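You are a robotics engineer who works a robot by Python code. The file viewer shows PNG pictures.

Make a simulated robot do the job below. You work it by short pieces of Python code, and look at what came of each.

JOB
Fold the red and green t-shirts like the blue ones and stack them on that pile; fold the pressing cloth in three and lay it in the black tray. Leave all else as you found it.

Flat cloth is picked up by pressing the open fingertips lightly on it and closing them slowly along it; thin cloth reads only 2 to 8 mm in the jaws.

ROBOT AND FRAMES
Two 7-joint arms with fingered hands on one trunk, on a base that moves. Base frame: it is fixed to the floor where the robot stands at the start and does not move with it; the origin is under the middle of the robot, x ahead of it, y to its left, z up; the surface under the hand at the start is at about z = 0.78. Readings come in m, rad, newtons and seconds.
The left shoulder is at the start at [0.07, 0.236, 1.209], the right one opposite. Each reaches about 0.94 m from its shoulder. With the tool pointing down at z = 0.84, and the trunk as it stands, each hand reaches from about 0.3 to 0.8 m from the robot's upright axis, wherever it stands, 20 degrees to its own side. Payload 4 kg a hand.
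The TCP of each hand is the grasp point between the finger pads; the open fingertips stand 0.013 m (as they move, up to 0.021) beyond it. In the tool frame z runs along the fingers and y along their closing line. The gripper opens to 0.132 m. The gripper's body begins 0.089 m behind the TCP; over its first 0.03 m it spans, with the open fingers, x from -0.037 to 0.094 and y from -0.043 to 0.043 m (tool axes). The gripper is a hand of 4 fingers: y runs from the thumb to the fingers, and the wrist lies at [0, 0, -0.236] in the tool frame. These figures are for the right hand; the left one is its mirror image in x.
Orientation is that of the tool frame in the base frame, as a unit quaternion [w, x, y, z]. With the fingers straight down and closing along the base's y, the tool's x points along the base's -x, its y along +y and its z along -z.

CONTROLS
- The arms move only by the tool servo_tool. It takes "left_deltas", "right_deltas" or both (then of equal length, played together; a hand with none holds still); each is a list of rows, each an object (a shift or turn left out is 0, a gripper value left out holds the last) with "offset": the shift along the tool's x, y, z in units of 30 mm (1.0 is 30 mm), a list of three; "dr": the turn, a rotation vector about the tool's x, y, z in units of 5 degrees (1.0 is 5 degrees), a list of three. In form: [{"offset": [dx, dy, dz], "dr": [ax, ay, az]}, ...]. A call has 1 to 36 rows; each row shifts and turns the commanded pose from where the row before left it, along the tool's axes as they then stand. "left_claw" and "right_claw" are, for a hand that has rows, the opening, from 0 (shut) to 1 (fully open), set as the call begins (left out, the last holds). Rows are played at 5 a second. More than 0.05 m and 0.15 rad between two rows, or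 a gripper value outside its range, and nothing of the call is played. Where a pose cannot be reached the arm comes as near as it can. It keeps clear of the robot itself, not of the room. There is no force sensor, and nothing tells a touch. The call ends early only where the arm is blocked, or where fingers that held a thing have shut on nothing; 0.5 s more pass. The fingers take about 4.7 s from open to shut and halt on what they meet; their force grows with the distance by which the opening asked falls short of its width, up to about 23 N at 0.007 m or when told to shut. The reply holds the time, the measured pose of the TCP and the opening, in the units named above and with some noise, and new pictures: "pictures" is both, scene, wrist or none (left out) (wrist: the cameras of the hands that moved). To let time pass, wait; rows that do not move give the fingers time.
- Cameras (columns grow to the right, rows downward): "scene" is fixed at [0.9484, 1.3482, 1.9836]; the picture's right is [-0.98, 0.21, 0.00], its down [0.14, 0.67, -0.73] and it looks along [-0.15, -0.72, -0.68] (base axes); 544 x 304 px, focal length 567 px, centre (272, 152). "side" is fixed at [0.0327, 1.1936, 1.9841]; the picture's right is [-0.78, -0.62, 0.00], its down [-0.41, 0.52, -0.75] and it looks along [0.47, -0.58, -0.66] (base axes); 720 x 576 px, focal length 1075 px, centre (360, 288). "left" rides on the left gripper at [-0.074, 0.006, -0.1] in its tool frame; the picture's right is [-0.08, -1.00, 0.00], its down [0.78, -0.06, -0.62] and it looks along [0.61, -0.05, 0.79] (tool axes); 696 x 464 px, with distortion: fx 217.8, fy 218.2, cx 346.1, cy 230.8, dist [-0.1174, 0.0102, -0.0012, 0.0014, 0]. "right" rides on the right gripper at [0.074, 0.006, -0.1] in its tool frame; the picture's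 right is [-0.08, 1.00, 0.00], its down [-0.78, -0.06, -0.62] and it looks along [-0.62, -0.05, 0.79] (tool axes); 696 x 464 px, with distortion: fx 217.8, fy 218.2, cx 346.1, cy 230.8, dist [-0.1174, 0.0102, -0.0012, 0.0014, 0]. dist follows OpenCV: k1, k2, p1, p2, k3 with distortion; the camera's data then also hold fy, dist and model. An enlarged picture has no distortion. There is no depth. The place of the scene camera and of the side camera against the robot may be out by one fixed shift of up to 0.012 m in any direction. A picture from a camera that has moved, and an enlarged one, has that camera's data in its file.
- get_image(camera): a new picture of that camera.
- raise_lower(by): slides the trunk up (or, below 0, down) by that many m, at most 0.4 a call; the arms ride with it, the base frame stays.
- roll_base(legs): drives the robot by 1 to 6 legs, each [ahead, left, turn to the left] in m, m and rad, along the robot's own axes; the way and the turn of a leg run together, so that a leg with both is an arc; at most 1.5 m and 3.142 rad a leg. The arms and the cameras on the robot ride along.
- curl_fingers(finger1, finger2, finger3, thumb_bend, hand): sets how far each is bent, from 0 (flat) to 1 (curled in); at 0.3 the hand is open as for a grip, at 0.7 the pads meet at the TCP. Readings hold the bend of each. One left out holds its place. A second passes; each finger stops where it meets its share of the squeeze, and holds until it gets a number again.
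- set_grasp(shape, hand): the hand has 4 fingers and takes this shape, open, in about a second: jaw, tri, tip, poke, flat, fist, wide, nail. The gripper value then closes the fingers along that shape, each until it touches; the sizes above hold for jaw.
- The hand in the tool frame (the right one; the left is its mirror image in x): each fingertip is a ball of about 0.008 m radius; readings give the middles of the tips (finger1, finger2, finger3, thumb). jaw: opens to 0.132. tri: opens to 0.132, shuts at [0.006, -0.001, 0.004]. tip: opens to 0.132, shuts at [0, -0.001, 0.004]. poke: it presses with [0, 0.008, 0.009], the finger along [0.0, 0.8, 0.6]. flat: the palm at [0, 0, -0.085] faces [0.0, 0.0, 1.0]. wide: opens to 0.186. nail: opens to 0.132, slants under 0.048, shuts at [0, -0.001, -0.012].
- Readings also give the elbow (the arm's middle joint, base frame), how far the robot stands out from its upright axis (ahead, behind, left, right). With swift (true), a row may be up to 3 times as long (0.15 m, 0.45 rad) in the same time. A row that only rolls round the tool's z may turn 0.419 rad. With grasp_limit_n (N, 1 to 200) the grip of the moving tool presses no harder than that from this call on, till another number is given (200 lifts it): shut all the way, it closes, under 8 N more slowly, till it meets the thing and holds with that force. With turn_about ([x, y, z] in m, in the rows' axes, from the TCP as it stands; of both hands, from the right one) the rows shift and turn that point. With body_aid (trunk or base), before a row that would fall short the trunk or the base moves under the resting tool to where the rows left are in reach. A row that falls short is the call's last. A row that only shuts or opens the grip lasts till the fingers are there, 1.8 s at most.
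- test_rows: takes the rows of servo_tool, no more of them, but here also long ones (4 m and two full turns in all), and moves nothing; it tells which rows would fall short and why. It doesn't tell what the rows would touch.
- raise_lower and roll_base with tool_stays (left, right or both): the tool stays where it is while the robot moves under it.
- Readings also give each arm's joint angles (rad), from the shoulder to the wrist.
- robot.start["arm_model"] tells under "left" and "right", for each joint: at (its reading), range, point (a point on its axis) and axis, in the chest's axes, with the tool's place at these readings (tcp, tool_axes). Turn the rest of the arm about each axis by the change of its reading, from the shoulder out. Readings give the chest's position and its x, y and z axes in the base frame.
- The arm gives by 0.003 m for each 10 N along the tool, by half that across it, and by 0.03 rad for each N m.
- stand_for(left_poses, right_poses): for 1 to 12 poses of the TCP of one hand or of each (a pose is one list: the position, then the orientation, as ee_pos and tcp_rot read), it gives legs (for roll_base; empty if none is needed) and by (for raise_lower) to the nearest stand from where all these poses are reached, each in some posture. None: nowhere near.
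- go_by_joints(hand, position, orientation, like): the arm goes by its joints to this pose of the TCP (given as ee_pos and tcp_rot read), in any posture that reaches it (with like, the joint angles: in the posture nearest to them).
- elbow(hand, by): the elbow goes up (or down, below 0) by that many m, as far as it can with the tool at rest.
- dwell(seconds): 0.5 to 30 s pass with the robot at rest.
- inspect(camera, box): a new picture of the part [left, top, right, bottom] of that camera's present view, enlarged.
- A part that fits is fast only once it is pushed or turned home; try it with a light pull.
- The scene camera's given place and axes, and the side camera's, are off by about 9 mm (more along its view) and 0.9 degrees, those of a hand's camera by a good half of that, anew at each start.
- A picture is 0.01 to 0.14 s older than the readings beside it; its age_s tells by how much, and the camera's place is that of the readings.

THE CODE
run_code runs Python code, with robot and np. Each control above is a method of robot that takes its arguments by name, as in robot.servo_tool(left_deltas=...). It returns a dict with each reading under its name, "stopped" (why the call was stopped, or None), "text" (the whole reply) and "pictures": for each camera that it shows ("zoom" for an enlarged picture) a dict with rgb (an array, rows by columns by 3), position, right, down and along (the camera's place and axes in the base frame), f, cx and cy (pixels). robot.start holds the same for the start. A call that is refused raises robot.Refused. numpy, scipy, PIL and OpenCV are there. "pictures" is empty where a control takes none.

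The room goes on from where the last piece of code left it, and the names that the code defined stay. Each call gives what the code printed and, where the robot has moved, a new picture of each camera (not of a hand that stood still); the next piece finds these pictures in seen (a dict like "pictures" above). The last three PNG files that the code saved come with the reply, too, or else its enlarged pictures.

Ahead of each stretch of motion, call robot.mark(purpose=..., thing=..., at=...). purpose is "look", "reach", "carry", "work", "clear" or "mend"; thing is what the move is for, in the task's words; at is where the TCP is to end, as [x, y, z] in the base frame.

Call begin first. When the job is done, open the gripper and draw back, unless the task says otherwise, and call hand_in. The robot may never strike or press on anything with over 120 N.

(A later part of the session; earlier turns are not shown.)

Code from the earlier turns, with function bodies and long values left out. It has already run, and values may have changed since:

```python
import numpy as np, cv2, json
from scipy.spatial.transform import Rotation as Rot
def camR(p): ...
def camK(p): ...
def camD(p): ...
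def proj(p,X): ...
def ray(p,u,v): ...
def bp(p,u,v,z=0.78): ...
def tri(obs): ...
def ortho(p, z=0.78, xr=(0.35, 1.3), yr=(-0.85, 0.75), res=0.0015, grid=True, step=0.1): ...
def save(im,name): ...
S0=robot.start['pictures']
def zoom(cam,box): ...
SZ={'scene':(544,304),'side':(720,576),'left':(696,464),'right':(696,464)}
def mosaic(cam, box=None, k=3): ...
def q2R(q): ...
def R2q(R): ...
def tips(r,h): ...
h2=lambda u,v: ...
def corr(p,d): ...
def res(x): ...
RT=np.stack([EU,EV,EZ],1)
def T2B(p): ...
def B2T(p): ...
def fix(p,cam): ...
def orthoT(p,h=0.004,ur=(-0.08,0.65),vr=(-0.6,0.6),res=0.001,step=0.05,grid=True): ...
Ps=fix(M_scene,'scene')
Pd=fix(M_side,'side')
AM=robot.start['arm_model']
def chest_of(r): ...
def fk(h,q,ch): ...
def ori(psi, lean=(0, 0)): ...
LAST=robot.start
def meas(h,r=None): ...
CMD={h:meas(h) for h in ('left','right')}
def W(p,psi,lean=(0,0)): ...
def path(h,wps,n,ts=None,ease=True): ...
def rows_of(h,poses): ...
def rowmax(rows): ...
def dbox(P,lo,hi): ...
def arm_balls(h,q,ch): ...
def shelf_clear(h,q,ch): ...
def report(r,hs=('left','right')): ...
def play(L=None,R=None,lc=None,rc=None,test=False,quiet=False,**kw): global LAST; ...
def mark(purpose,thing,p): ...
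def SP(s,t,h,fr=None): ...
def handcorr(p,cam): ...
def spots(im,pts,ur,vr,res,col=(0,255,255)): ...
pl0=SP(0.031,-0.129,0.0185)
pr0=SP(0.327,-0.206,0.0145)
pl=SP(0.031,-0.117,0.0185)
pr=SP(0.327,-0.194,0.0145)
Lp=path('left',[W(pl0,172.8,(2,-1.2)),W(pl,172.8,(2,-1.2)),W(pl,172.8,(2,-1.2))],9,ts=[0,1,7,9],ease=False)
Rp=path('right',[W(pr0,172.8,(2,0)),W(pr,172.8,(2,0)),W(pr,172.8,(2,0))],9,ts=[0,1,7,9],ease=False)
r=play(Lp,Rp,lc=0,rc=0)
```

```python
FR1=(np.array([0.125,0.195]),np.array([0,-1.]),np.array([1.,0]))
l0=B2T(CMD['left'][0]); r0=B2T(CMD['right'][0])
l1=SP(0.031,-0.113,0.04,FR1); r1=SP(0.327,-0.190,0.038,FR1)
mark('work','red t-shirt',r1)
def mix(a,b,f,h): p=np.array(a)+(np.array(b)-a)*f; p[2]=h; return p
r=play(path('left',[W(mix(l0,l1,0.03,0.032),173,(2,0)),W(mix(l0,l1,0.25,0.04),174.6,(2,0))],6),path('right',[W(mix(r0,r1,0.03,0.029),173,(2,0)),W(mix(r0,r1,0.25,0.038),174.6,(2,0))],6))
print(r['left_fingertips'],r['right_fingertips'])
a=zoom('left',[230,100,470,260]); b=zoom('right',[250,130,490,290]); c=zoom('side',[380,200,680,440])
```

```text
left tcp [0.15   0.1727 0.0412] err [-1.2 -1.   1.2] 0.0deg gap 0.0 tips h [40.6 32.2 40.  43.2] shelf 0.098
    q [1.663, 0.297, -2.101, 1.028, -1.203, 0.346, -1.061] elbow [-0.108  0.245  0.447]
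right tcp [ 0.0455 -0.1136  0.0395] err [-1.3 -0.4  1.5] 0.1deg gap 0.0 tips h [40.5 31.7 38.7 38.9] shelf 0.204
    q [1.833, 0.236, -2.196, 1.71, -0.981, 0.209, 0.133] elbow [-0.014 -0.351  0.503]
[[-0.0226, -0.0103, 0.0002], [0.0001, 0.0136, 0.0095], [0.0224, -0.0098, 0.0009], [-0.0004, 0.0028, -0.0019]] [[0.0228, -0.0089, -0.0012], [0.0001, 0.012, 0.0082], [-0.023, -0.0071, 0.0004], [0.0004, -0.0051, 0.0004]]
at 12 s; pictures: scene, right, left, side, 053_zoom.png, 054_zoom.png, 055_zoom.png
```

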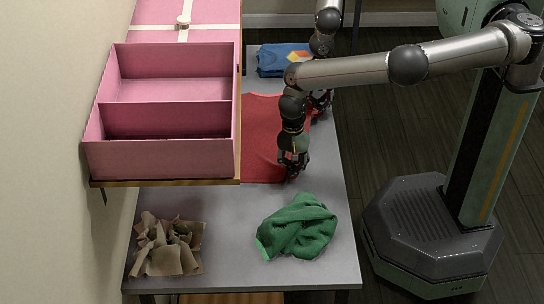

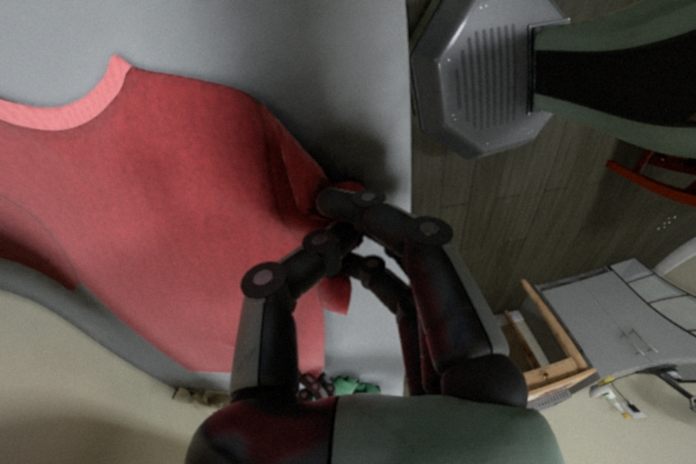

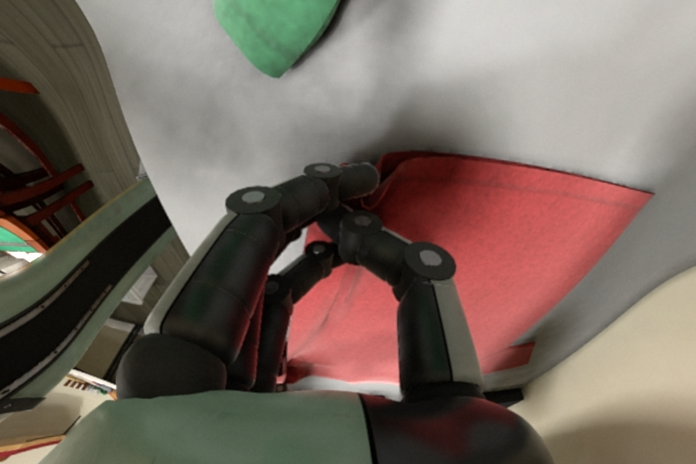

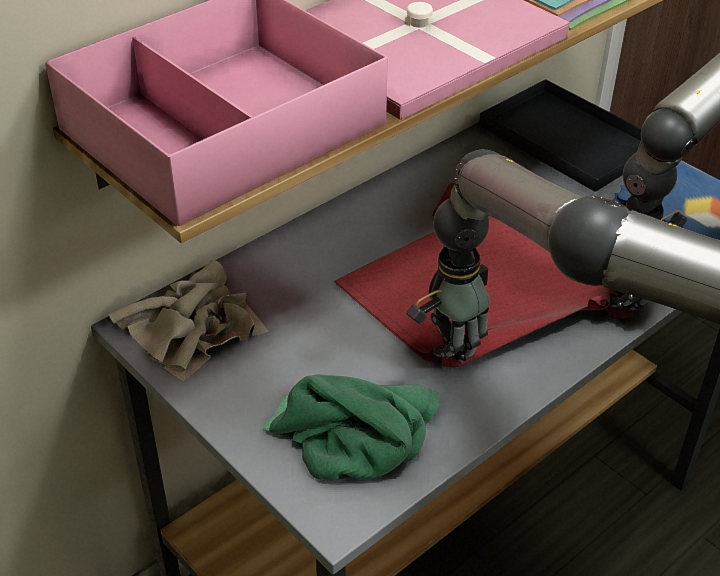

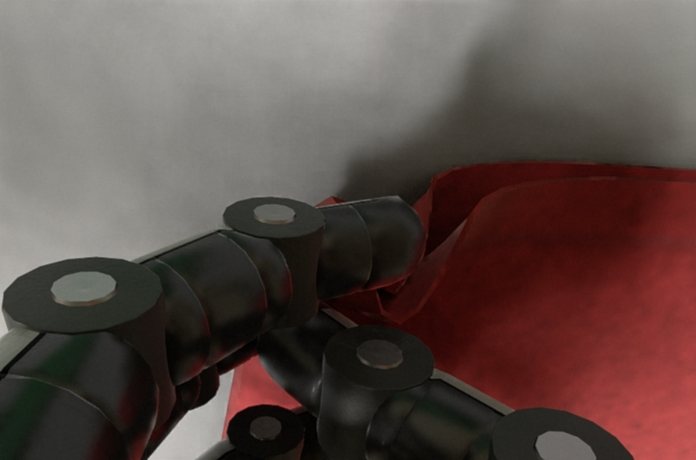

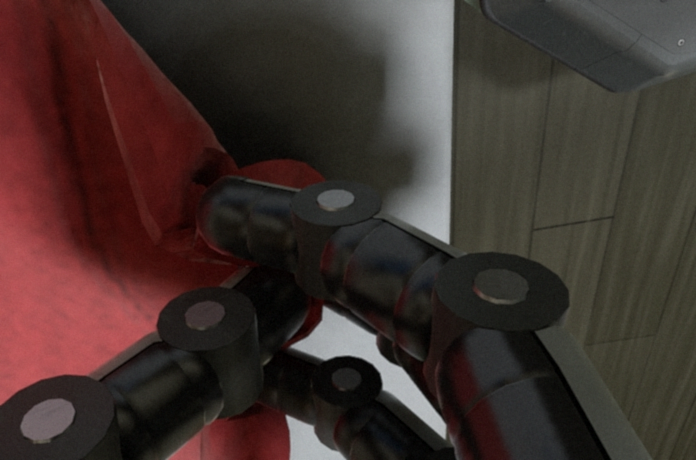

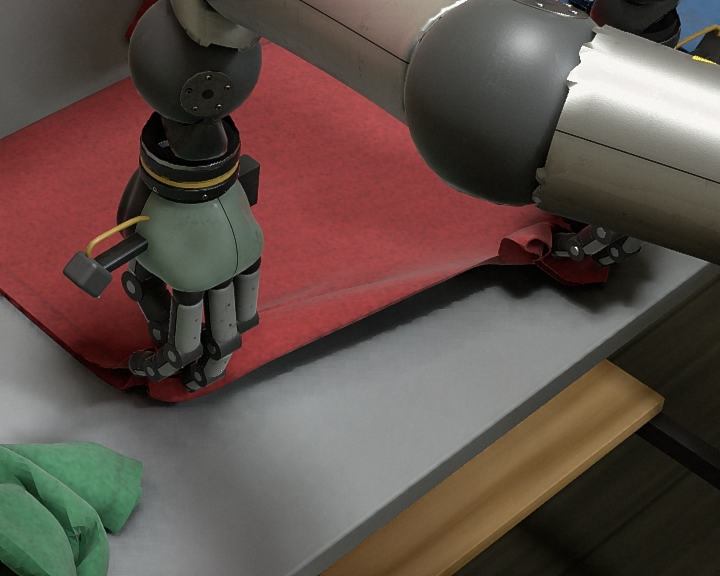

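```python
r=play(path('left',[W(l1,180,(2,0))],10),path('right',[W(r1,180,(2,0))],10))
print(r['left_fingertips'],r['right_fingertips'])
def snapT(cam,ur,vr,k=3,h=0.0):
    c=T2B([[u,v,hh] for u in ur for v in vr for hh in (0,0.05)]); uv=proj(fix(S0[cam],cam),c); Wd,Hh=SZ[cam]
    box=[int(max(0,uv[:,0].min()-3)),int(max(0,uv[:,1].min()-3)),int(min(Wd,uv[:,0].max()+3)),int(min(Hh,uv[:,1].max()+3))]
    return fix(mosaic(cam,box,k),cam)
def look(ur=(-0.1,0.5),vr=(-0.35,0.35),res=0.001,h=0.004,name='a.png',k=(3,2)):
    global Ps,Pd
    Ps=snapT('scene',ur,vr,k[0]); Pd=snapT('side',ur,vr,k[1])
    save(np.hstack([orthoT(Ps,h,ur,vr,res),orthoT(Pd,h,ur,vr,res)]),name)
look()
```

```text
left tcp [0.0115 0.1627 0.0417] err [-0.5 -1.3  1.7] 0.5deg gap 0.0 tips h [42.2 33.3 41.6 42.3] shelf 0.224
    q [1.695, 0.646, -1.991, 1.744, -1.236, 0.066, -0.654] elbow [-0.171  0.347  0.456]
right tcp [-0.066  -0.1322  0.0393] err [-1.  -0.2  1.3] 0.3deg gap 0.0 tips h [40.3 31.5 38.6 37.3] shelf 0.262
    q [1.852, 0.279, -2.168, 2.091, -0.984, 0.026, 0.321] elbow [-0.016 -0.365  0.509]
[[-0.0239, -0.0113, -0.0009], [0.0005, 0.0149, 0.009], [0.0225, -0.0105, -0.0003], [-0.0001, 0.0047, -0.0004]] [[0.0226, -0.0105, -0.0013], [0.0001, 0.012, 0.0082], [-0.0229, -0.0089, 0.0003], [0.0004, -0.0047, 0.0018]]
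at 15 s; pictures: scene, right, left, side, a.png
```

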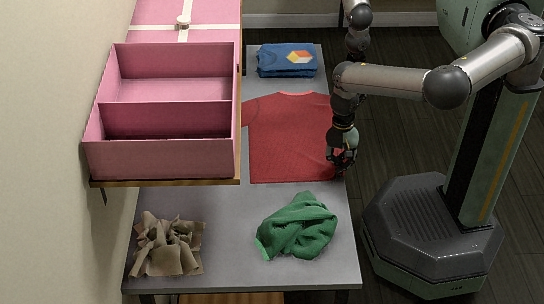

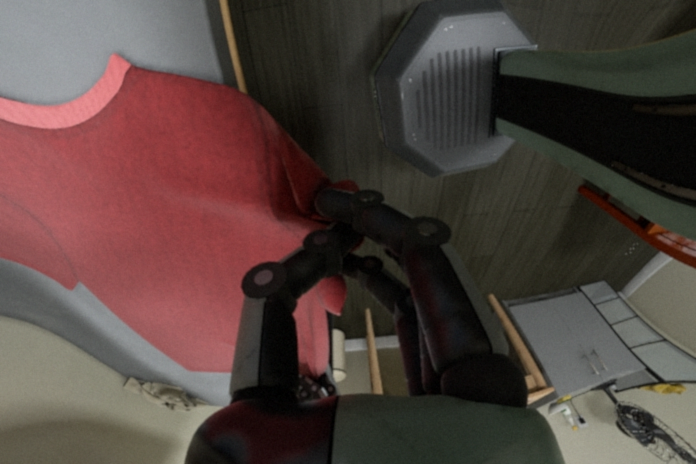

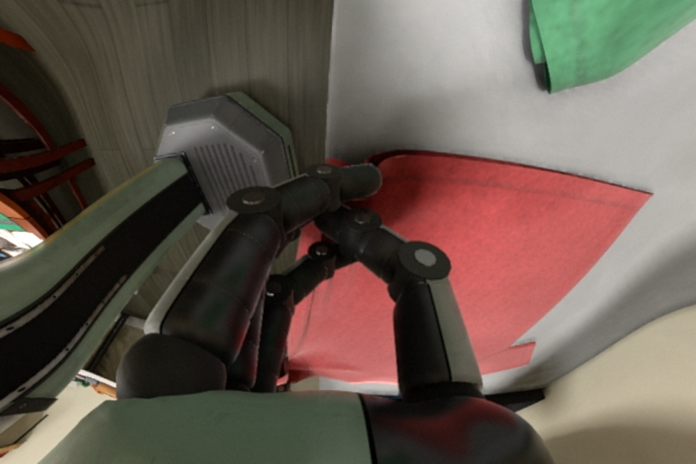

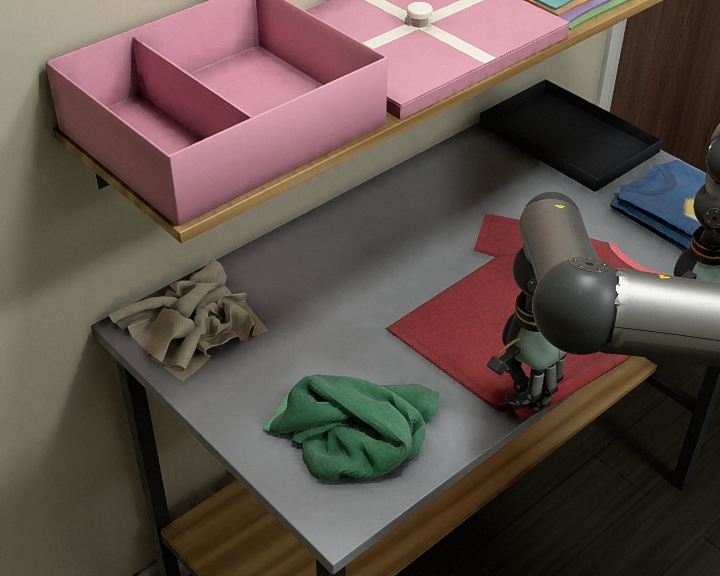

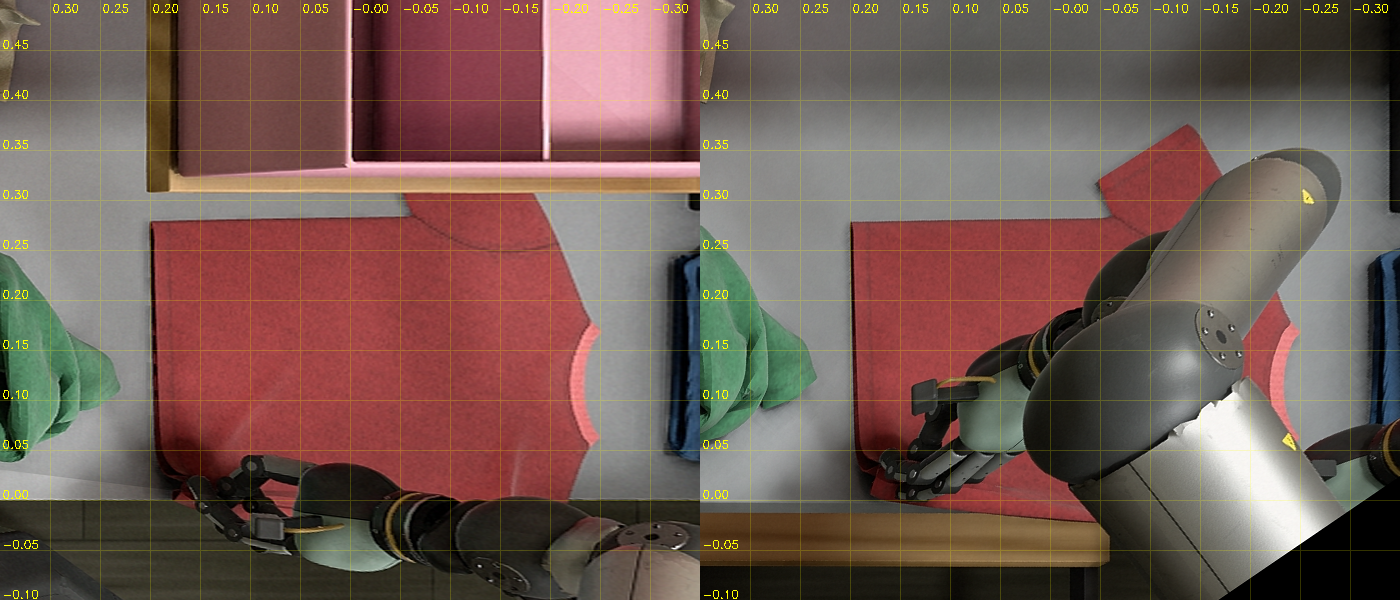

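```python
Lp=path('left',[W([0.018,0.164,0.043],180,(5,0)),W([0.03,0.164,0.046],180,(12,0)),W([0.044,0.164,0.042],180,(20,0)),W([0.054,0.164,0.036],180,(25,0))],14,ts=[0,1,2,3,4])
Rp=path('right',[W([-0.03,-0.130,0.075],180,(5,0)),W([0.03,-0.129,0.095],180,(12,0)),W([0.082,-0.129,0.072],180,(20,0)),W([0.112,-0.130,0.036],180,(25,0))],14,ts=[0,1,2,3,4])
mark('work','red t-shirt',[0.112,-0.13,0.036])
play(Lp,Rp,test=True)
r=play(Lp,Rp)
look(ur=(-0.08,0.4),vr=(-0.3,0.25),res=0.0008)
```

```text
[array([0.005, 0.047]), array([0.023, 0.047])]
every row is in reach
left fingertips at the last pose, as now bent (base frame): [[0.57, 0.225, 0.811], [0.538, 0.207, 0.812], [0.562, 0.18, 0.81], [0.552, 0.205, 0.818]]
right fingertips at the last pose, as now bent (base frame): [[0.571, -0.119, 0.811], [0.551, -0.093, 0.812], [0.577, -0.074, 0.81], [0.569, -0.096, 0.812]]
left tcp [0.0552 0.1625 0.0378] err [ 1.2 -1.5  1.8] 0.1deg gap 0.0 tips h [33.8 34.1 33.7 39.2] shelf 0.098
    q [1.681, 0.113, -2.409, 0.935, -1.349, 0.817, -1.051] elbow [-0.091  0.19   0.446]
right tcp [ 0.1104 -0.131   0.0365] err [-1.6 -1.   0.5] 0.1deg gap 0.0 tips h [33.2 34.2 32.5 32.9] shelf 0.073
    q [1.672, -0.021, -2.421, 0.88, -1.161, 0.983, -0.531] elbow [-0.018 -0.265  0.443]
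at 19 s; pictures: scene, right, left, side, a.png
```

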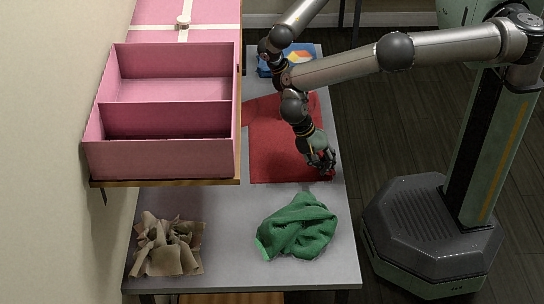

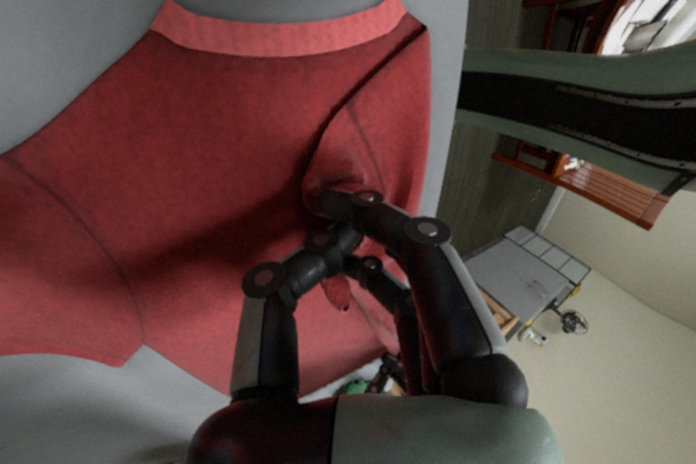

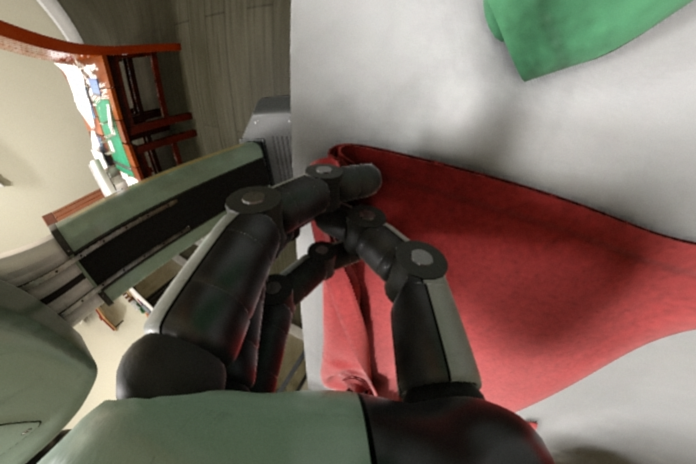

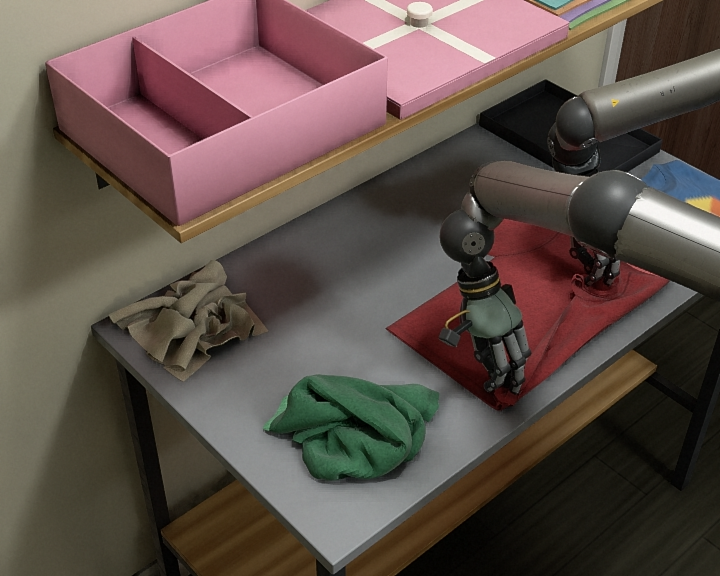

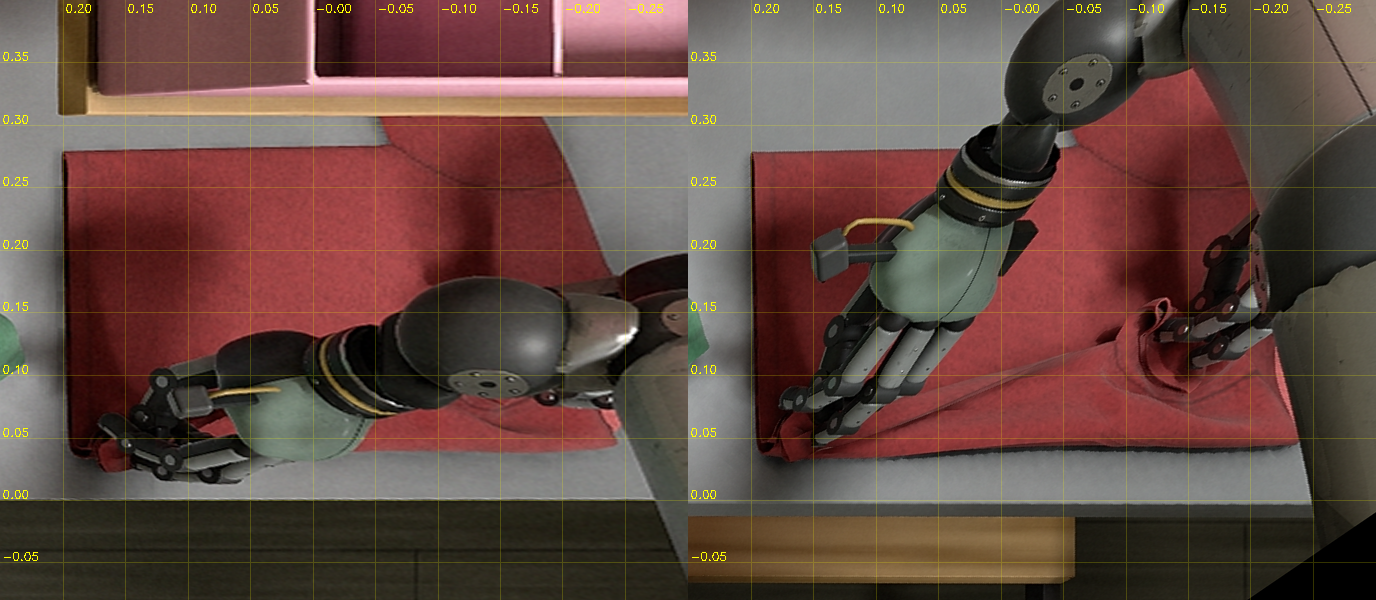

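```python
a=zoom('left',[260,110,440,230]); b=zoom('side',[540,220,680,332]); c=zoom('side',[460,320,580,416])
```

```text
at 19 s; pictures: 076_zoom.png, 077_zoom.png, 078_zoom.png
```

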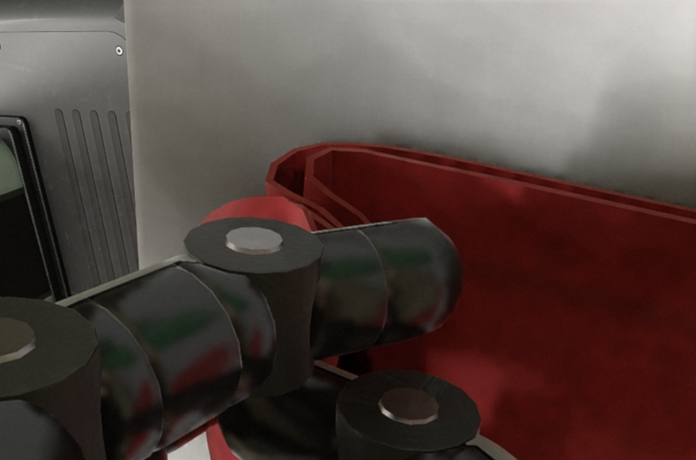

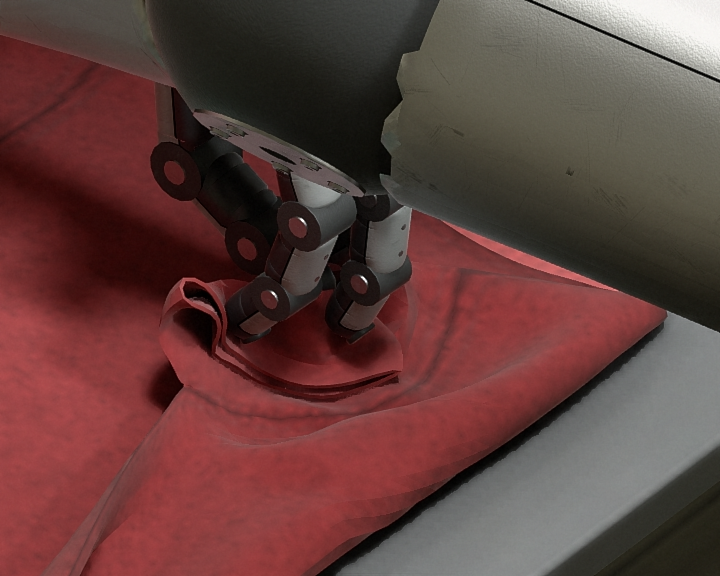

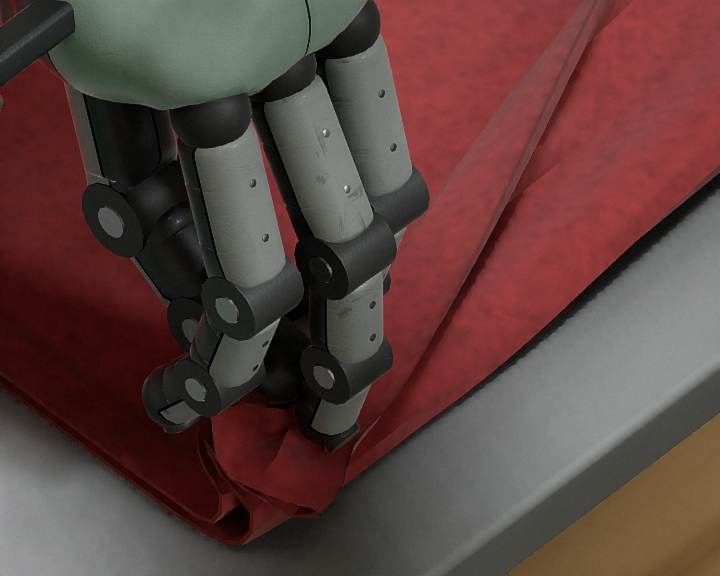

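```python
Lp=path('left',[W([0.074,0.166,0.034],180,(10,0)),W([0.10,0.168,0.030],180,(0,0)),W([0.135,0.168,0.030],180,(-3,0)),W([0.15,0.166,0.075],180,(-3,0))],18,ts=[0,5,9,14,18],ease=False)
Rp=path('right',[W([0.132,-0.130,0.032],180,(10,0)),W([0.17,-0.130,0.027],180,(0,0)),W([0.222,-0.130,0.026],180,(-6,0)),W([0.225,-0.130,0.07],180,(-10,0))],18,ts=[0,5,9,14,18],ease=False)
mark('clear','red t-shirt',[0.225,-0.13,0.07])
play(Lp,Rp,test=True)
r=play(Lp,Rp,lc=0.03,rc=0.03)
look(ur=(-0.08,0.4),vr=(-0.3,0.25),res=0.0008)
```

```text
[array([0.016, 0.052]), array([0.016, 0.052])]
every row is in reach
left fingertips at the last pose, as now bent (base frame): [[0.665, 0.211, 0.855], [0.636, 0.193, 0.842], [0.658, 0.166, 0.854], [0.647, 0.191, 0.854]]
right fingertips at the last pose, as now bent (base frame): [[0.683, -0.138, 0.851], [0.667, -0.112, 0.837], [0.69, -0.092, 0.849], [0.681, -0.114, 0.848]]
left tcp [0.1496 0.1644 0.0762] err [-0.4 -1.6  1.2] 0.3deg gap 0.0308 tips h [70.2 69.9 70.3 74.1] shelf 0.118
    q [1.794, 0.367, -2.161, 1.264, -1.1, 0.304, -0.81] elbow [-0.123  0.268  0.489]
right tcp [ 0.2235 -0.1313  0.0708] err [-1.5 -1.3  0.8] 0.2deg gap 0.0308 tips h [61.8 61.2 61.7 71.6] shelf 0.076
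    q [1.77, 0.194, -2.157, 1.203, -1.051, 0.209, -0.354] elbow [-0.012 -0.335  0.483]
at 24 s; pictures: scene, right, left, side, a.png
```

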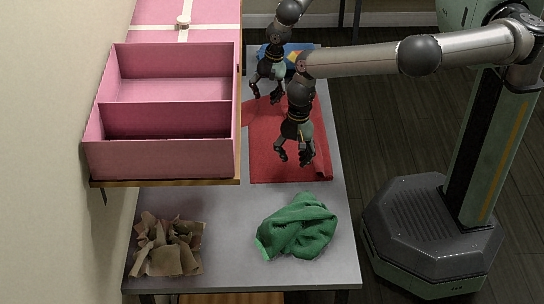

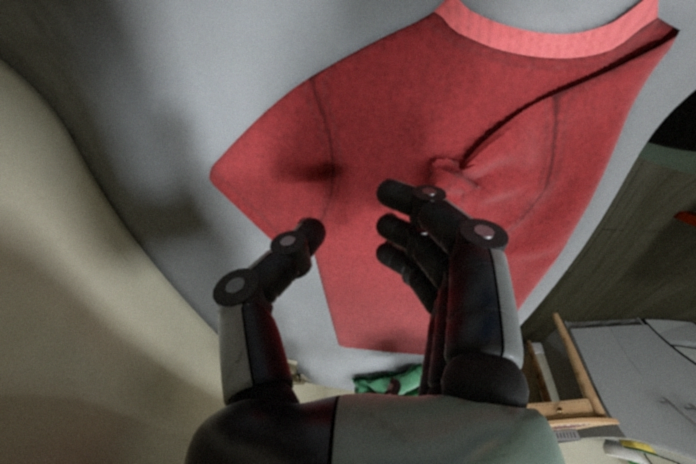

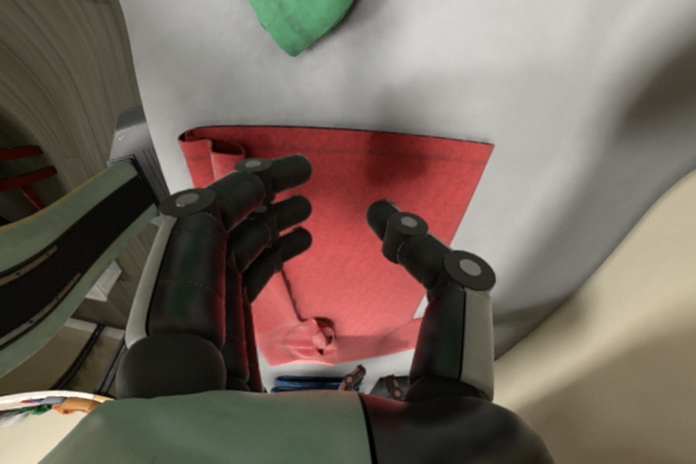

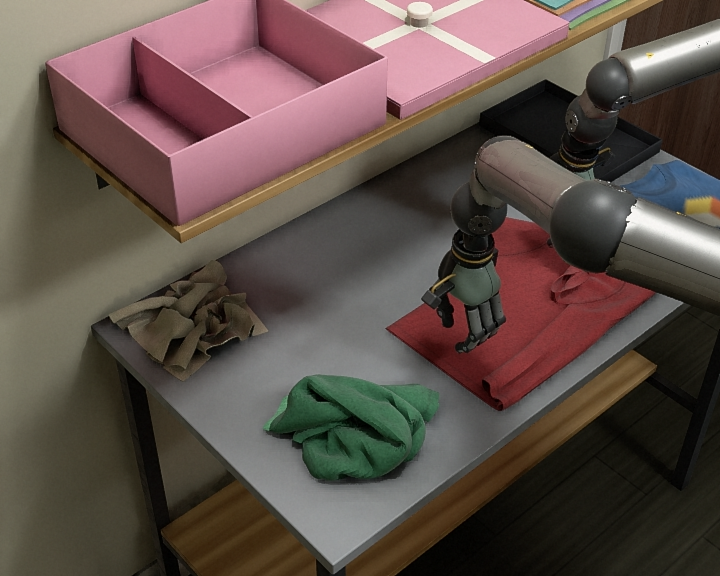

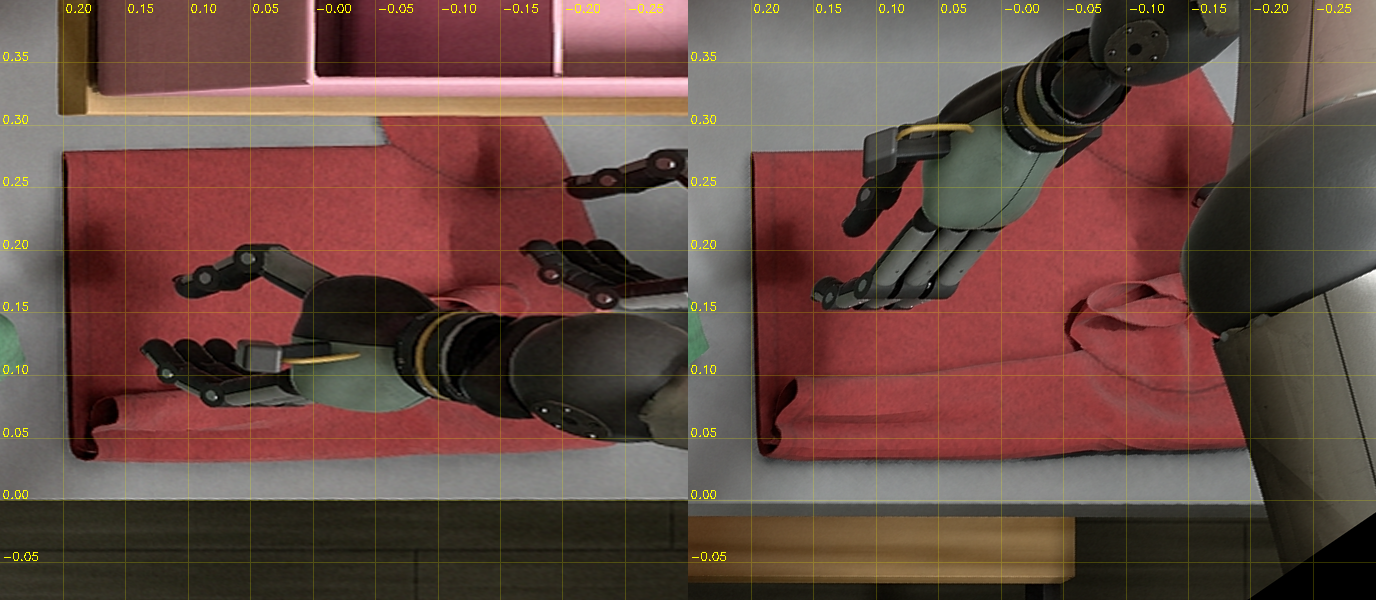

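```python
b=zoom('side',[530,240,650,336]); c=zoom('side',[460,330,580,426]); a=zoom('left',[250,290,380,377])
```

```text
at 24 s; pictures: 088_zoom.png, 089_zoom.png, 090_zoom.png
```

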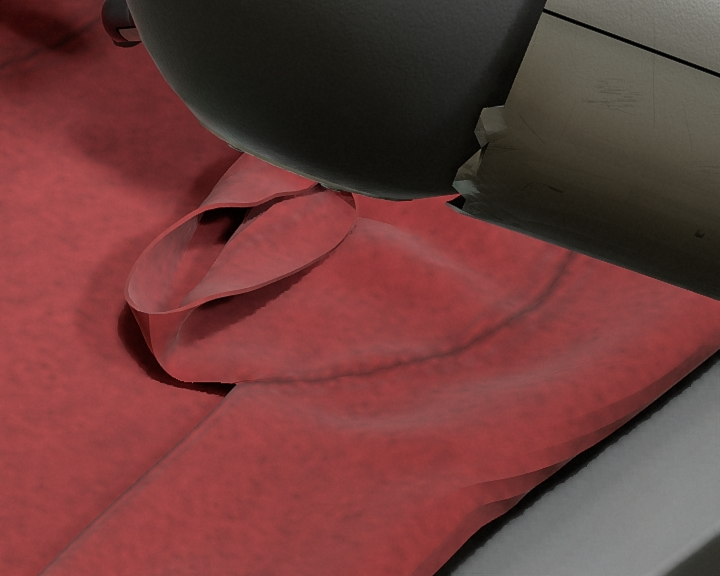

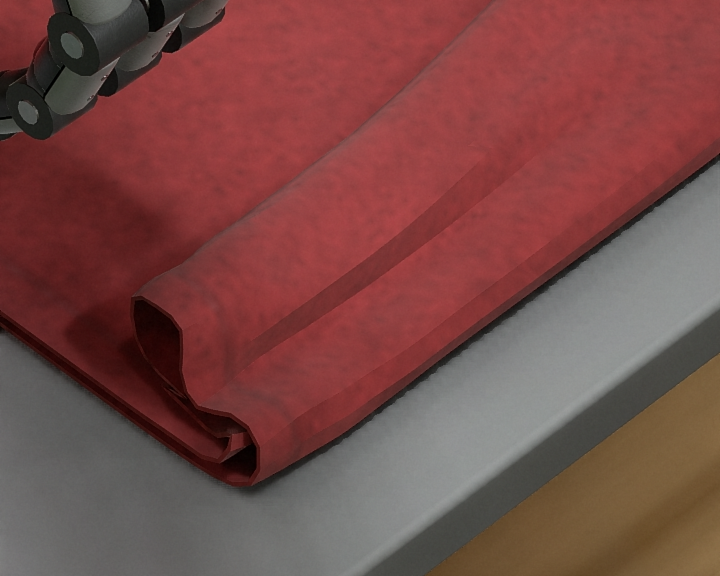

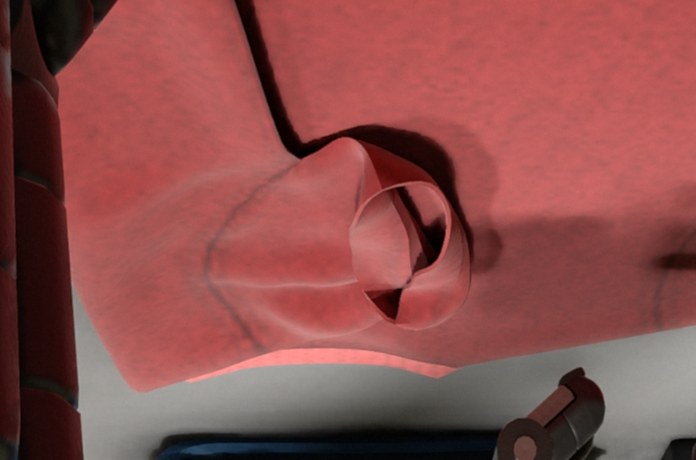

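```python
def ik_step(h,q,ch,p,R,iters=12):
    q=np.array(q,float); lo,hi=np.array(AM[h]['range']).T
    for _ in range(iters):
        p0,R0,pts,axs=fk(h,q,ch); e=np.r_[p-p0,Rot.from_matrix(R@R0.T).as_rotvec()*0.3]
        if np.linalg.norm(e)<2e-4: break
        J=np.vstack([np.cross(axs,p0-pts).T,axs.T*0.3]); w=np.ones(7)
        for _ in range(3):
            Jw=J*w; dq=w*(Jw.T@np.linalg.solve(Jw@Jw.T+1e-4*np.eye(6),e))
            bad=((q+dq>hi-0.03)&(dq>0))|((q+dq<lo+0.03)&(dq<0))
            if not (bad&(w>0)).any(): break
            w[bad]=0
        q=q+dq*min(1,0.3/np.abs(dq).max())
    return q,np.linalg.norm(e)
def predict(h,poses,q=None,ch=None,show=True):
    q=np.array(LAST[h+'_joint angles'] if q is None else q); ch=ch or chest_of(LAST); cl=[];es=[]
    for p,R in poses:
        q,e=ik_step(h,q,ch,p,R); cl.append(shelf_clear(h,q,ch)); es.append(e)
    if show: print(h,'pred min shelf %.3f at row %d, end %.3f'%(min(cl),int(np.argmin(cl))+1,cl[-1]),'ik err %.4f'%max(es),'q',q.round(2))
    return q
def chest_at(u,v,head,dz=0):
    p=T2B([u,v,0]); p[2]=1.209+dz; return p,RT@Rot.from_euler('z',head,degrees=True).as_matrix()
# check the predictor on the very first reach
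sv=dict(CMD); CMD.update({h:meas(h,robot.start) for h in CMD})
predict('right',path('right',[W(SP(0.327,-0.208,0.095),160),W(SP(0.327,-0.208,0.045),172.8)],17),robot.start['right_joint angles'],chest_of(robot.start))
predict('left',path('left',[W(SP(0.032,-0.13,0.095),160),W(SP(0.032,-0.13,0.045),172.8)],17),robot.start['left_joint angles'],chest_of(robot.start))
CMD.update(sv)
print(B2T(LAST['chest position']))
for ub,dz in [(-0.34,0),(-0.34,-0.08),(-0.34,-0.15),(-0.30,-0.08),(-0.38,-0.12)]:
    ch=chest_at(ub,-0.05,0,dz); print(ub,dz)
    q=predict('right',path('right',[W([0.23,-0.12,0.04],195),W([0.33,-0.115,0.02],211)],10),ch=ch)
    q=predict('left',path('left',[W([0.254,0.167,0.02],180)],10),ch=ch)
```

```text
right pred min shelf 0.177 at row 13, end 0.188 ik err 0.0002 q [ 1.92  0.13 -2.34  1.64 -0.83  0.29  0.2 ]
left pred min shelf 0.064 at row 13, end 0.077 ik err 0.0001 q [ 1.66  0.17 -2.26  0.82 -1.11  0.51 -1.12]
[-0.4572 -0.1266  0.4309]
-0.34 0
right pred min shelf -0.018 at row 9, end -0.017 ik err 0.0001 q [ 1.63 -0.11 -2.41  0.75 -0.96  0.63 -1.07]
left pred min shelf 0.004 at row 10, end 0.004 ik err 0.0001 q [ 1.7   0.48 -2.15  1.38 -1.08  0.21 -0.64]
-0.34 -0.08
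right pred min shelf -0.016 at row 9, end -0.015 ik err 0.0001 q [ 1.79 -0.07 -2.35  0.86 -1.06  0.67 -1.09]
left pred min shelf 0.009 at row 10, end 0.009 ik err 0.0002 q [ 1.84  0.51 -2.11  1.46 -1.19  0.28 -0.63]
-0.34 -0.15
right pred min shelf -0.011 at row 9, end -0.010 ik err 0.0001 q [ 1.91 -0.07 -2.33  0.88 -1.15  0.75 -1.14]
left pred min shelf 0.015 at row 10, end 0.015 ik err 0.0001 q [ 1.96  0.51 -2.09  1.48 -1.29  0.37 -0.64]
-0.3 -0.08
right pred min shelf -0.023 at row 9, end -0.022 ik err 0.0000 q [ 1.84  0.06 -2.23  1.15 -1.07  0.5  -0.99]
left pred min shelf 0.006 at row 10, end 0.006 ik err 0.0002 q [ 1.86  0.59 -2.1   1.65 -1.2   0.22 -0.54]
-0.38 -0.12
right pred min shelf 0.003 at row 8, end 0.005 ik err 0.0102 q [ 1.78 -0.2  -2.53  0.59 -1.05  0.94 -1.16]
left pred min shelf 0.015 at row 10, end 0.015 ik err 0.0002 q [ 1.88  0.41 -2.13  1.25 -1.24  0.41 -0.74]
at 24 s; pictures: none, as the robot has not moved
```

```python
def selfmotion(h,q,ch,sign,n=120,step=0.06):
    p,R,_,_=fk(h,q,ch); q=np.array(q,float); out=[]; prev=None
    for i in range(n):
        p0,R0,pts,axs=fk(h,q,ch); J=np.vstack([np.cross(axs,p0-pts).T,axs.T*0.3]); nv=np.linalg.svd(J)[2][-1]
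        if prev is None:
            de=(fk(h,q+1e-3*nv,ch)[2][3]-pts[3])[2]; nv=nv*np.sign(de)*sign
        elif nv@prev<0: nv=-nv
        prev=nv; q=q+step*nv
        for _ in range(3):
            p0,R0,pts,axs=fk(h,q,ch); e=np.r_[p-p0,Rot.from_matrix(R@R0.T).as_rotvec()*0.3]; J=np.vstack([np.cross(axs,p0-pts).T,axs.T*0.3]); q=q+np.linalg.pinv(J)@e
        out.append(q.copy())
    return out
def inlim(h,q,m=0.0):
    lo,hi=np.array(AM[h]['range']).T; return [i+1 for i in range(7) if q[i]<lo[i]+m or q[i]>hi[i]-m]
ch=chest_at(-0.34,-0.05,0,0)
for h,wp in [('right',[W([0.23,-0.12,0.04],195),W([0.33,-0.115,0.02],211)]),('left',[W([0.254,0.167,0.02],180)])]:
    q=predict(h,path(h,wp,10),ch=ch)
    for qq in selfmotion(h,q,ch,+1,12)[::-4]+selfmotion(h,q,ch,-1,90)[::6]:
        print(qq.round(2),'elbow',B2T(fk(h,qq,ch)[2][3]).round(2),'clear %.3f'%shelf_clear(h,qq,ch),inlim(h,qq))
print('leans')
for lean in [(13,-21),(0,-25),(0,-35),(-13,21),(-15,0),(-25,0),(-8,0)]:
    print(lean,end=' '); predict('right',path('right',[W([0.23,-0.12,0.04],195,lean),W([0.33,-0.115,0.02],211,lean)],10),ch=ch)
```

```text
right pred min shelf -0.018 at row 9, end -0.017 ik err 0.0001 q [ 1.63 -0.11 -2.41  0.75 -0.96  0.63 -1.07]
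[ 1.75 -0.16 -2.74  0.93 -0.52  0.77 -0.68] elbow [ 0.07 -0.22  0.47] clear -0.006 [3]
[ 1.72 -0.14 -2.63  0.88 -0.67  0.74 -0.81] elbow [ 0.07 -0.22  0.46] clear -0.009 [3]
[ 1.68 -0.12 -2.53  0.82 -0.82  0.69 -0.94] elbow [ 0.07 -0.23  0.44] clear -0.013 []
[ 1.62 -0.11 -2.39  0.74 -0.99  0.62 -1.1 ] elbow [ 0.07 -0.23  0.43] clear -0.017 []
[ 1.55 -0.11 -2.21  0.6  -1.16  0.5  -1.29] elbow [ 0.07 -0.22  0.41] clear -0.022 []
[ 1.49 -0.14 -2.04  0.44 -1.29  0.37 -1.46] elbow [ 0.06 -0.21  0.39] clear -0.027 []
[ 1.44 -0.23 -1.98  0.2  -1.36  0.34 -1.61] elbow [ 0.05 -0.18  0.38] clear -0.027 []
[ 1.4  -0.31 -2.21  0.07 -1.34  0.56 -1.61] elbow [ 0.04 -0.16  0.36] clear -0.020 []
[ 1.35 -0.36 -2.46 -0.02 -1.31  0.79 -1.56] elbow [ 0.03 -0.14  0.34] clear -0.008 [4]
[ 1.29 -0.39 -2.7  -0.11 -1.26  1.01 -1.49] elbow [ 0.02 -0.14  0.32] clear 0.005 [3, 4]
[ 1.21 -0.4  -2.94 -0.21 -1.18  1.22 -1.39] elbow [ 0.01 -0.15  0.29] clear 0.020 [3, 4]
[ 1.13 -0.38 -3.14 -0.32 -1.05  1.39 -1.24] elbow [ 0.01 -0.16  0.27] clear 0.035 [3, 4]
[ 1.05 -0.34 -3.27 -0.44 -0.86  1.5  -1.04] elbow [-0.   -0.18  0.24] clear 0.047 [3, 4]
[ 1.   -0.3  -3.33 -0.54 -0.62  1.57 -0.81] elbow [-0.01 -0.19  0.23] clear 0.051 [3, 4]
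[ 0.97 -0.27 -3.33 -0.6  -0.36  1.6  -0.58] elbow [-0.01 -0.2   0.22] clear 0.052 [3, 4]
[ 0.96 -0.24 -3.31 -0.63 -0.09  1.61 -0.34] elbow [-0.01 -0.21  0.21] clear 0.052 [3, 4]
[ 0.96 -0.21 -3.28 -0.62  0.18  1.61 -0.11] elbow [-0.01 -0.22  0.21] clear 0.052 [3, 4]
[ 0.99 -0.19 -3.26 -0.58  0.44  1.59  0.12] elbow [-0.   -0.22  0.22] clear 0.051 [3, 4]
left pred min shelf 0.004 at row 10, end 0.004 ik err 0.0001 q [ 1.7   0.48 -2.15  1.38 -1.08  0.21 -0.64]
[ 1.9   0.31 -2.59  1.46 -0.68  0.4  -0.4 ] elbow [0.05 0.27 0.52] clear 0.020 [3]
[ 1.84  0.37 -2.45  1.44 -0.82  0.35 -0.49] elbow [0.05 0.29 0.5 ] clear 0.015 []
[ 1.77  0.43 -2.3   1.41 -0.96  0.28 -0.57] elbow [0.05 0.31 0.48] clear 0.010 []
[ 1.68  0.49 -2.11  1.38 -1.1   0.19 -0.66] elbow [0.05 0.32 0.45] clear 0.003 []
[ 1.55  0.53 -1.87  1.33 -1.26  0.06 -0.76] elbow [0.04 0.33 0.42] clear -0.005 []
[ 1.41  0.55 -1.62  1.29 -1.41 -0.09 -0.83] elbow [0.04 0.34 0.38] clear -0.012 []
[ 1.28  0.54 -1.37  1.24 -1.54 -0.25 -0.9 ] elbow [0.03 0.33 0.35] clear -0.017 [5]
[ 1.16  0.5  -1.12  1.19 -1.66 -0.42 -0.94] elbow [0.02 0.33 0.32] clear -0.018 [5]
[ 1.05  0.44 -0.87  1.13 -1.78 -0.61 -0.97] elbow [0.02 0.31 0.29] clear -0.015 [5]
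[ 0.98  0.35 -0.64  1.07 -1.91 -0.81 -0.98] elbow [0.02 0.29 0.27] clear -0.007 [5]
[ 0.94  0.26 -0.42  0.99 -2.06 -1.01 -0.95] elbow [0.02 0.26 0.26] clear 0.005 [5]
[ 0.93  0.17 -0.23  0.88 -2.23 -1.21 -0.87] elbow [0.02 0.23 0.25] clear 0.019 [5]
[ 0.97  0.09 -0.09  0.75 -2.42 -1.38 -0.74] elbow [0.03 0.21 0.26] clear 0.032 [5]
[ 1.02  0.04 -0.    0.59 -2.62 -1.52 -0.56] elbow [0.04 0.2  0.28] clear 0.041 [5]
[ 1.1   0.01  0.04  0.4  -2.8  -1.65 -0.37] elbow [0.05 0.19 0.3 ] clear 0.045 [5]
[ 1.19  0.01  0.09  0.14 -2.83 -1.82 -0.34] elbow [0.06 0.19 0.33] clear 0.050 [5]
[ 1.25  0.03  0.2  -0.05 -2.69 -1.98 -0.52] elbow [0.07 0.2  0.35] clear 0.054 [4, 5]
[ 1.29  0.07  0.35 -0.19 -2.53 -2.14 -0.7 ] elbow [0.07 0.22 0.36] clear 0.059 [4, 5, 6]
leans
(13, -21) right pred min shelf -0.014 at row 8, end -0.006 ik err 0.0131 q [ 1.52 -0.03 -2.45  0.51 -0.73  1.12 -1.11]
(0, -25) right pred min shelf -0.001 at row 10, end -0.001 ik err 0.0000 q [ 1.6   0.24 -2.22  0.99 -0.63  0.63 -1.08]
(0, -35) right pred min shelf 0.018 at row 10, end 0.018 ik err 0.0000 q [ 1.55  0.33 -2.17  1.   -0.5   0.69 -1.09]
(-13, 21) right pred min shelf 0.029 at row 10, end 0.029 ik err 0.0001 q [ 1.61 -0.31 -2.49  0.77 -1.15  0.32 -0.95]
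(-15, 0) right pred min shelf 0.011 at row 10, end 0.011 ik err 0.0002 q [ 1.71  0.08 -2.28  1.21 -0.85  0.13 -0.9 ]
(-25, 0) right pred min shelf 0.045 at row 10, end 0.045 ik err 0.0000 q [ 1.73  0.13 -2.29  1.39 -0.79 -0.14 -0.81]
(-8, 0) right pred min shelf -0.009 at row 10, end -0.009 ik err 0.0001 q [ 1.69  0.01 -2.31  1.03 -0.9   0.33 -0.97]
at 24 s; pictures: none, as the robot has not moved
```

```python
def ylean(psi,deg):
    # lean about the closing line; deg>0: wrist toward the tool's -x side
    a=np.radians(psi); return tuple(deg*np.array([np.sin(a),-np.cos(a)]))
print(ylean(220,28))
for ub,vb,hd in [(-0.34,-0.05,0),(-0.38,-0.05,0),(-0.38,-0.127,9.2),(-0.36,-0.127,9.2),(-0.36,-0.127,0),(-0.36,0.0,0),(-0.36,-0.05,-10),(-0.40,-0.1,9.2)]:
    ch=chest_at(ub,vb,hd,0); print(ub,vb,hd)
    q=predict('right',path('right',[W([0.23,-0.12,0.04],200,(-20,0)),W([0.332,-0.118,0.02],220,ylean(220,28))],10),ch=ch)
    q=predict('left',path('left',[W([0.252,0.167,0.02],180)],10),ch=ch)
    q=predict('left',path('left',[W([0.258,0.177,0.02],215,ylean(215,20))],10),ch=ch)
```

```text
(np.float64(-17.998053071223097), np.float64(21.449244407331385))
-0.34 -0.05 0
right pred min shelf 0.041 at row 10, end 0.041 ik err 0.0001 q [ 1.65 -0.26 -2.46  0.91 -1.12  0.17 -1.01]
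left pred min shelf 0.006 at row 10, end 0.006 ik err 0.0001 q [ 1.7   0.48 -2.15  1.39 -1.08  0.2  -0.64]
left pred min shelf 0.056 at row 10, end 0.056 ik err 0.0001 q [ 1.6   0.81 -2.01  1.59 -0.81  0.08 -0.17]
-0.38 -0.05 0
right pred min shelf 0.048 at row 10, end 0.048 ik err 0.0005 q [ 1.49 -0.37 -2.51  0.46 -1.17  0.28 -1.26]
left pred min shelf 0.011 at row 10, end 0.011 ik err 0.0002 q [ 1.67  0.38 -2.17  1.17 -1.08  0.3  -0.73]
left pred min shelf 0.060 at row 10, end 0.060 ik err 0.0001 q [ 1.58  0.72 -1.99  1.41 -0.83  0.16 -0.22]
-0.38 -0.127 9.2
right pred min shelf 0.051 at row 10, end 0.051 ik err 0.0001 q [ 1.49 -0.33 -2.53  0.47 -1.21  0.32 -1.16]
left pred min shelf 0.015 at row 10, end 0.015 ik err 0.0000 q [ 1.63  0.2  -2.25  0.89 -1.06  0.45 -0.94]
left pred min shelf 0.064 at row 10, end 0.064 ik err 0.0001 q [ 1.55  0.54 -1.98  1.14 -0.86  0.32 -0.41]
-0.36 -0.127 9.2
right pred min shelf 0.048 at row 10, end 0.048 ik err 0.0002 q [ 1.6  -0.27 -2.51  0.75 -1.17  0.27 -0.99]
left pred min shelf 0.013 at row 10, end 0.013 ik err 0.0002 q [ 1.66  0.27 -2.21  1.05 -1.06  0.37 -0.89]
left pred min shelf 0.063 at row 10, end 0.063 ik err 0.0001 q [ 1.57  0.61 -1.99  1.25 -0.85  0.27 -0.38]
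-0.36 -0.127 0
right pred min shelf 0.040 at row 10, end 0.040 ik err 0.0262 q [ 1.49 -0.35 -2.16  0.57 -1.26 -0.05 -1.27]
left pred min shelf 0.008 at row 10, end 0.008 ik err 0.0002 q [ 1.71  0.56 -2.21  1.28 -1.06  0.27 -0.82]
left pred min shelf 0.061 at row 10, end 0.061 ik err 0.0001 q [ 1.62  0.87 -2.05  1.44 -0.81  0.21 -0.33]
-0.36 0.0 0
right pred min shelf 0.039 at row 10, end 0.039 ik err 0.0001 q [ 1.66 -0.16 -2.47  0.94 -1.08  0.15 -1.07]
left pred min shelf 0.009 at row 10, end 0.009 ik err 0.0002 q [ 1.67  0.34 -2.13  1.26 -1.09  0.25 -0.61]
left pred min shelf 0.056 at row 10, end 0.056 ik err 0.0001 q [ 1.57  0.69 -1.96  1.52 -0.83  0.06 -0.11]
-0.36 -0.05 -10
right pred min shelf 0.031 at row 8, end 0.046 ik err 0.0001 q [ 1.17 -0.37 -0.94  0.35 -0.85 -1.26 -2.42]
left pred min shelf 0.004 at row 10, end 0.004 ik err 0.0001 q [ 1.73  0.72 -2.19  1.49 -1.07  0.16 -0.62]
left pred min shelf 0.056 at row 10, end 0.056 ik err 0.0001 q [ 1.66  1.05 -2.09  1.67 -0.78  0.07 -0.16]
-0.4 -0.1 9.2
right pred min shelf 0.051 at row 10, end 0.051 ik err 0.0002 q [ 1.45 -0.31 -2.53  0.36 -1.21  0.32 -1.26]
left pred min shelf 0.020 at row 10, end 0.020 ik err 0.0001 q [ 1.6   0.07 -2.29  0.71 -1.07  0.54 -0.95]
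left pred min shelf 0.065 at row 10, end 0.065 ik err 0.0001 q [ 1.54  0.45 -1.97  1.04 -0.87  0.33 -0.41]
at 24 s; pictures: none, as the robot has not moved
```

```python
Rp=path('right',[W([0.15,-0.128,0.065],182,(-22,0)),W([0.116,-0.130,0.045],186,(-25,0)),W([0.122,-0.129,0.031],186,(-25,0)),W([0.18,-0.121,0.0305],186,(-25,0)),W([0.243,-0.113,0.030],186,(-25,0)),W([0.25,-0.113,0.065],190,(-25,0))],22,ts=[0,3.5,6,8,13,18,21],ease=False)
predict('right',Rp); mark('work','red t-shirt',[0.25,-0.113,0.065])
r=play(None,Rp)
b=zoom('side',[510,220,650,332]); a=zoom('left',[250,290,380,377])
```

```text
right pred min shelf 0.109 at row 1, end 0.113 ik err 0.0002 q [ 1.77  0.17 -2.21  1.31 -0.92 -0.09 -0.4 ]
right tcp [ 0.2492 -0.1144  0.066 ] err [-0.8 -1.4  1. ] 0.3deg gap 0.031 tips h [53.4 51.1 50.  73.2] shelf 0.114
    q [1.744, 0.213, -2.14, 1.33, -0.967, -0.138, -0.435] elbow [-0.01  -0.341  0.474]
at 29 s; pictures: scene, right, side, 092_zoom.png, 093_zoom.png
```

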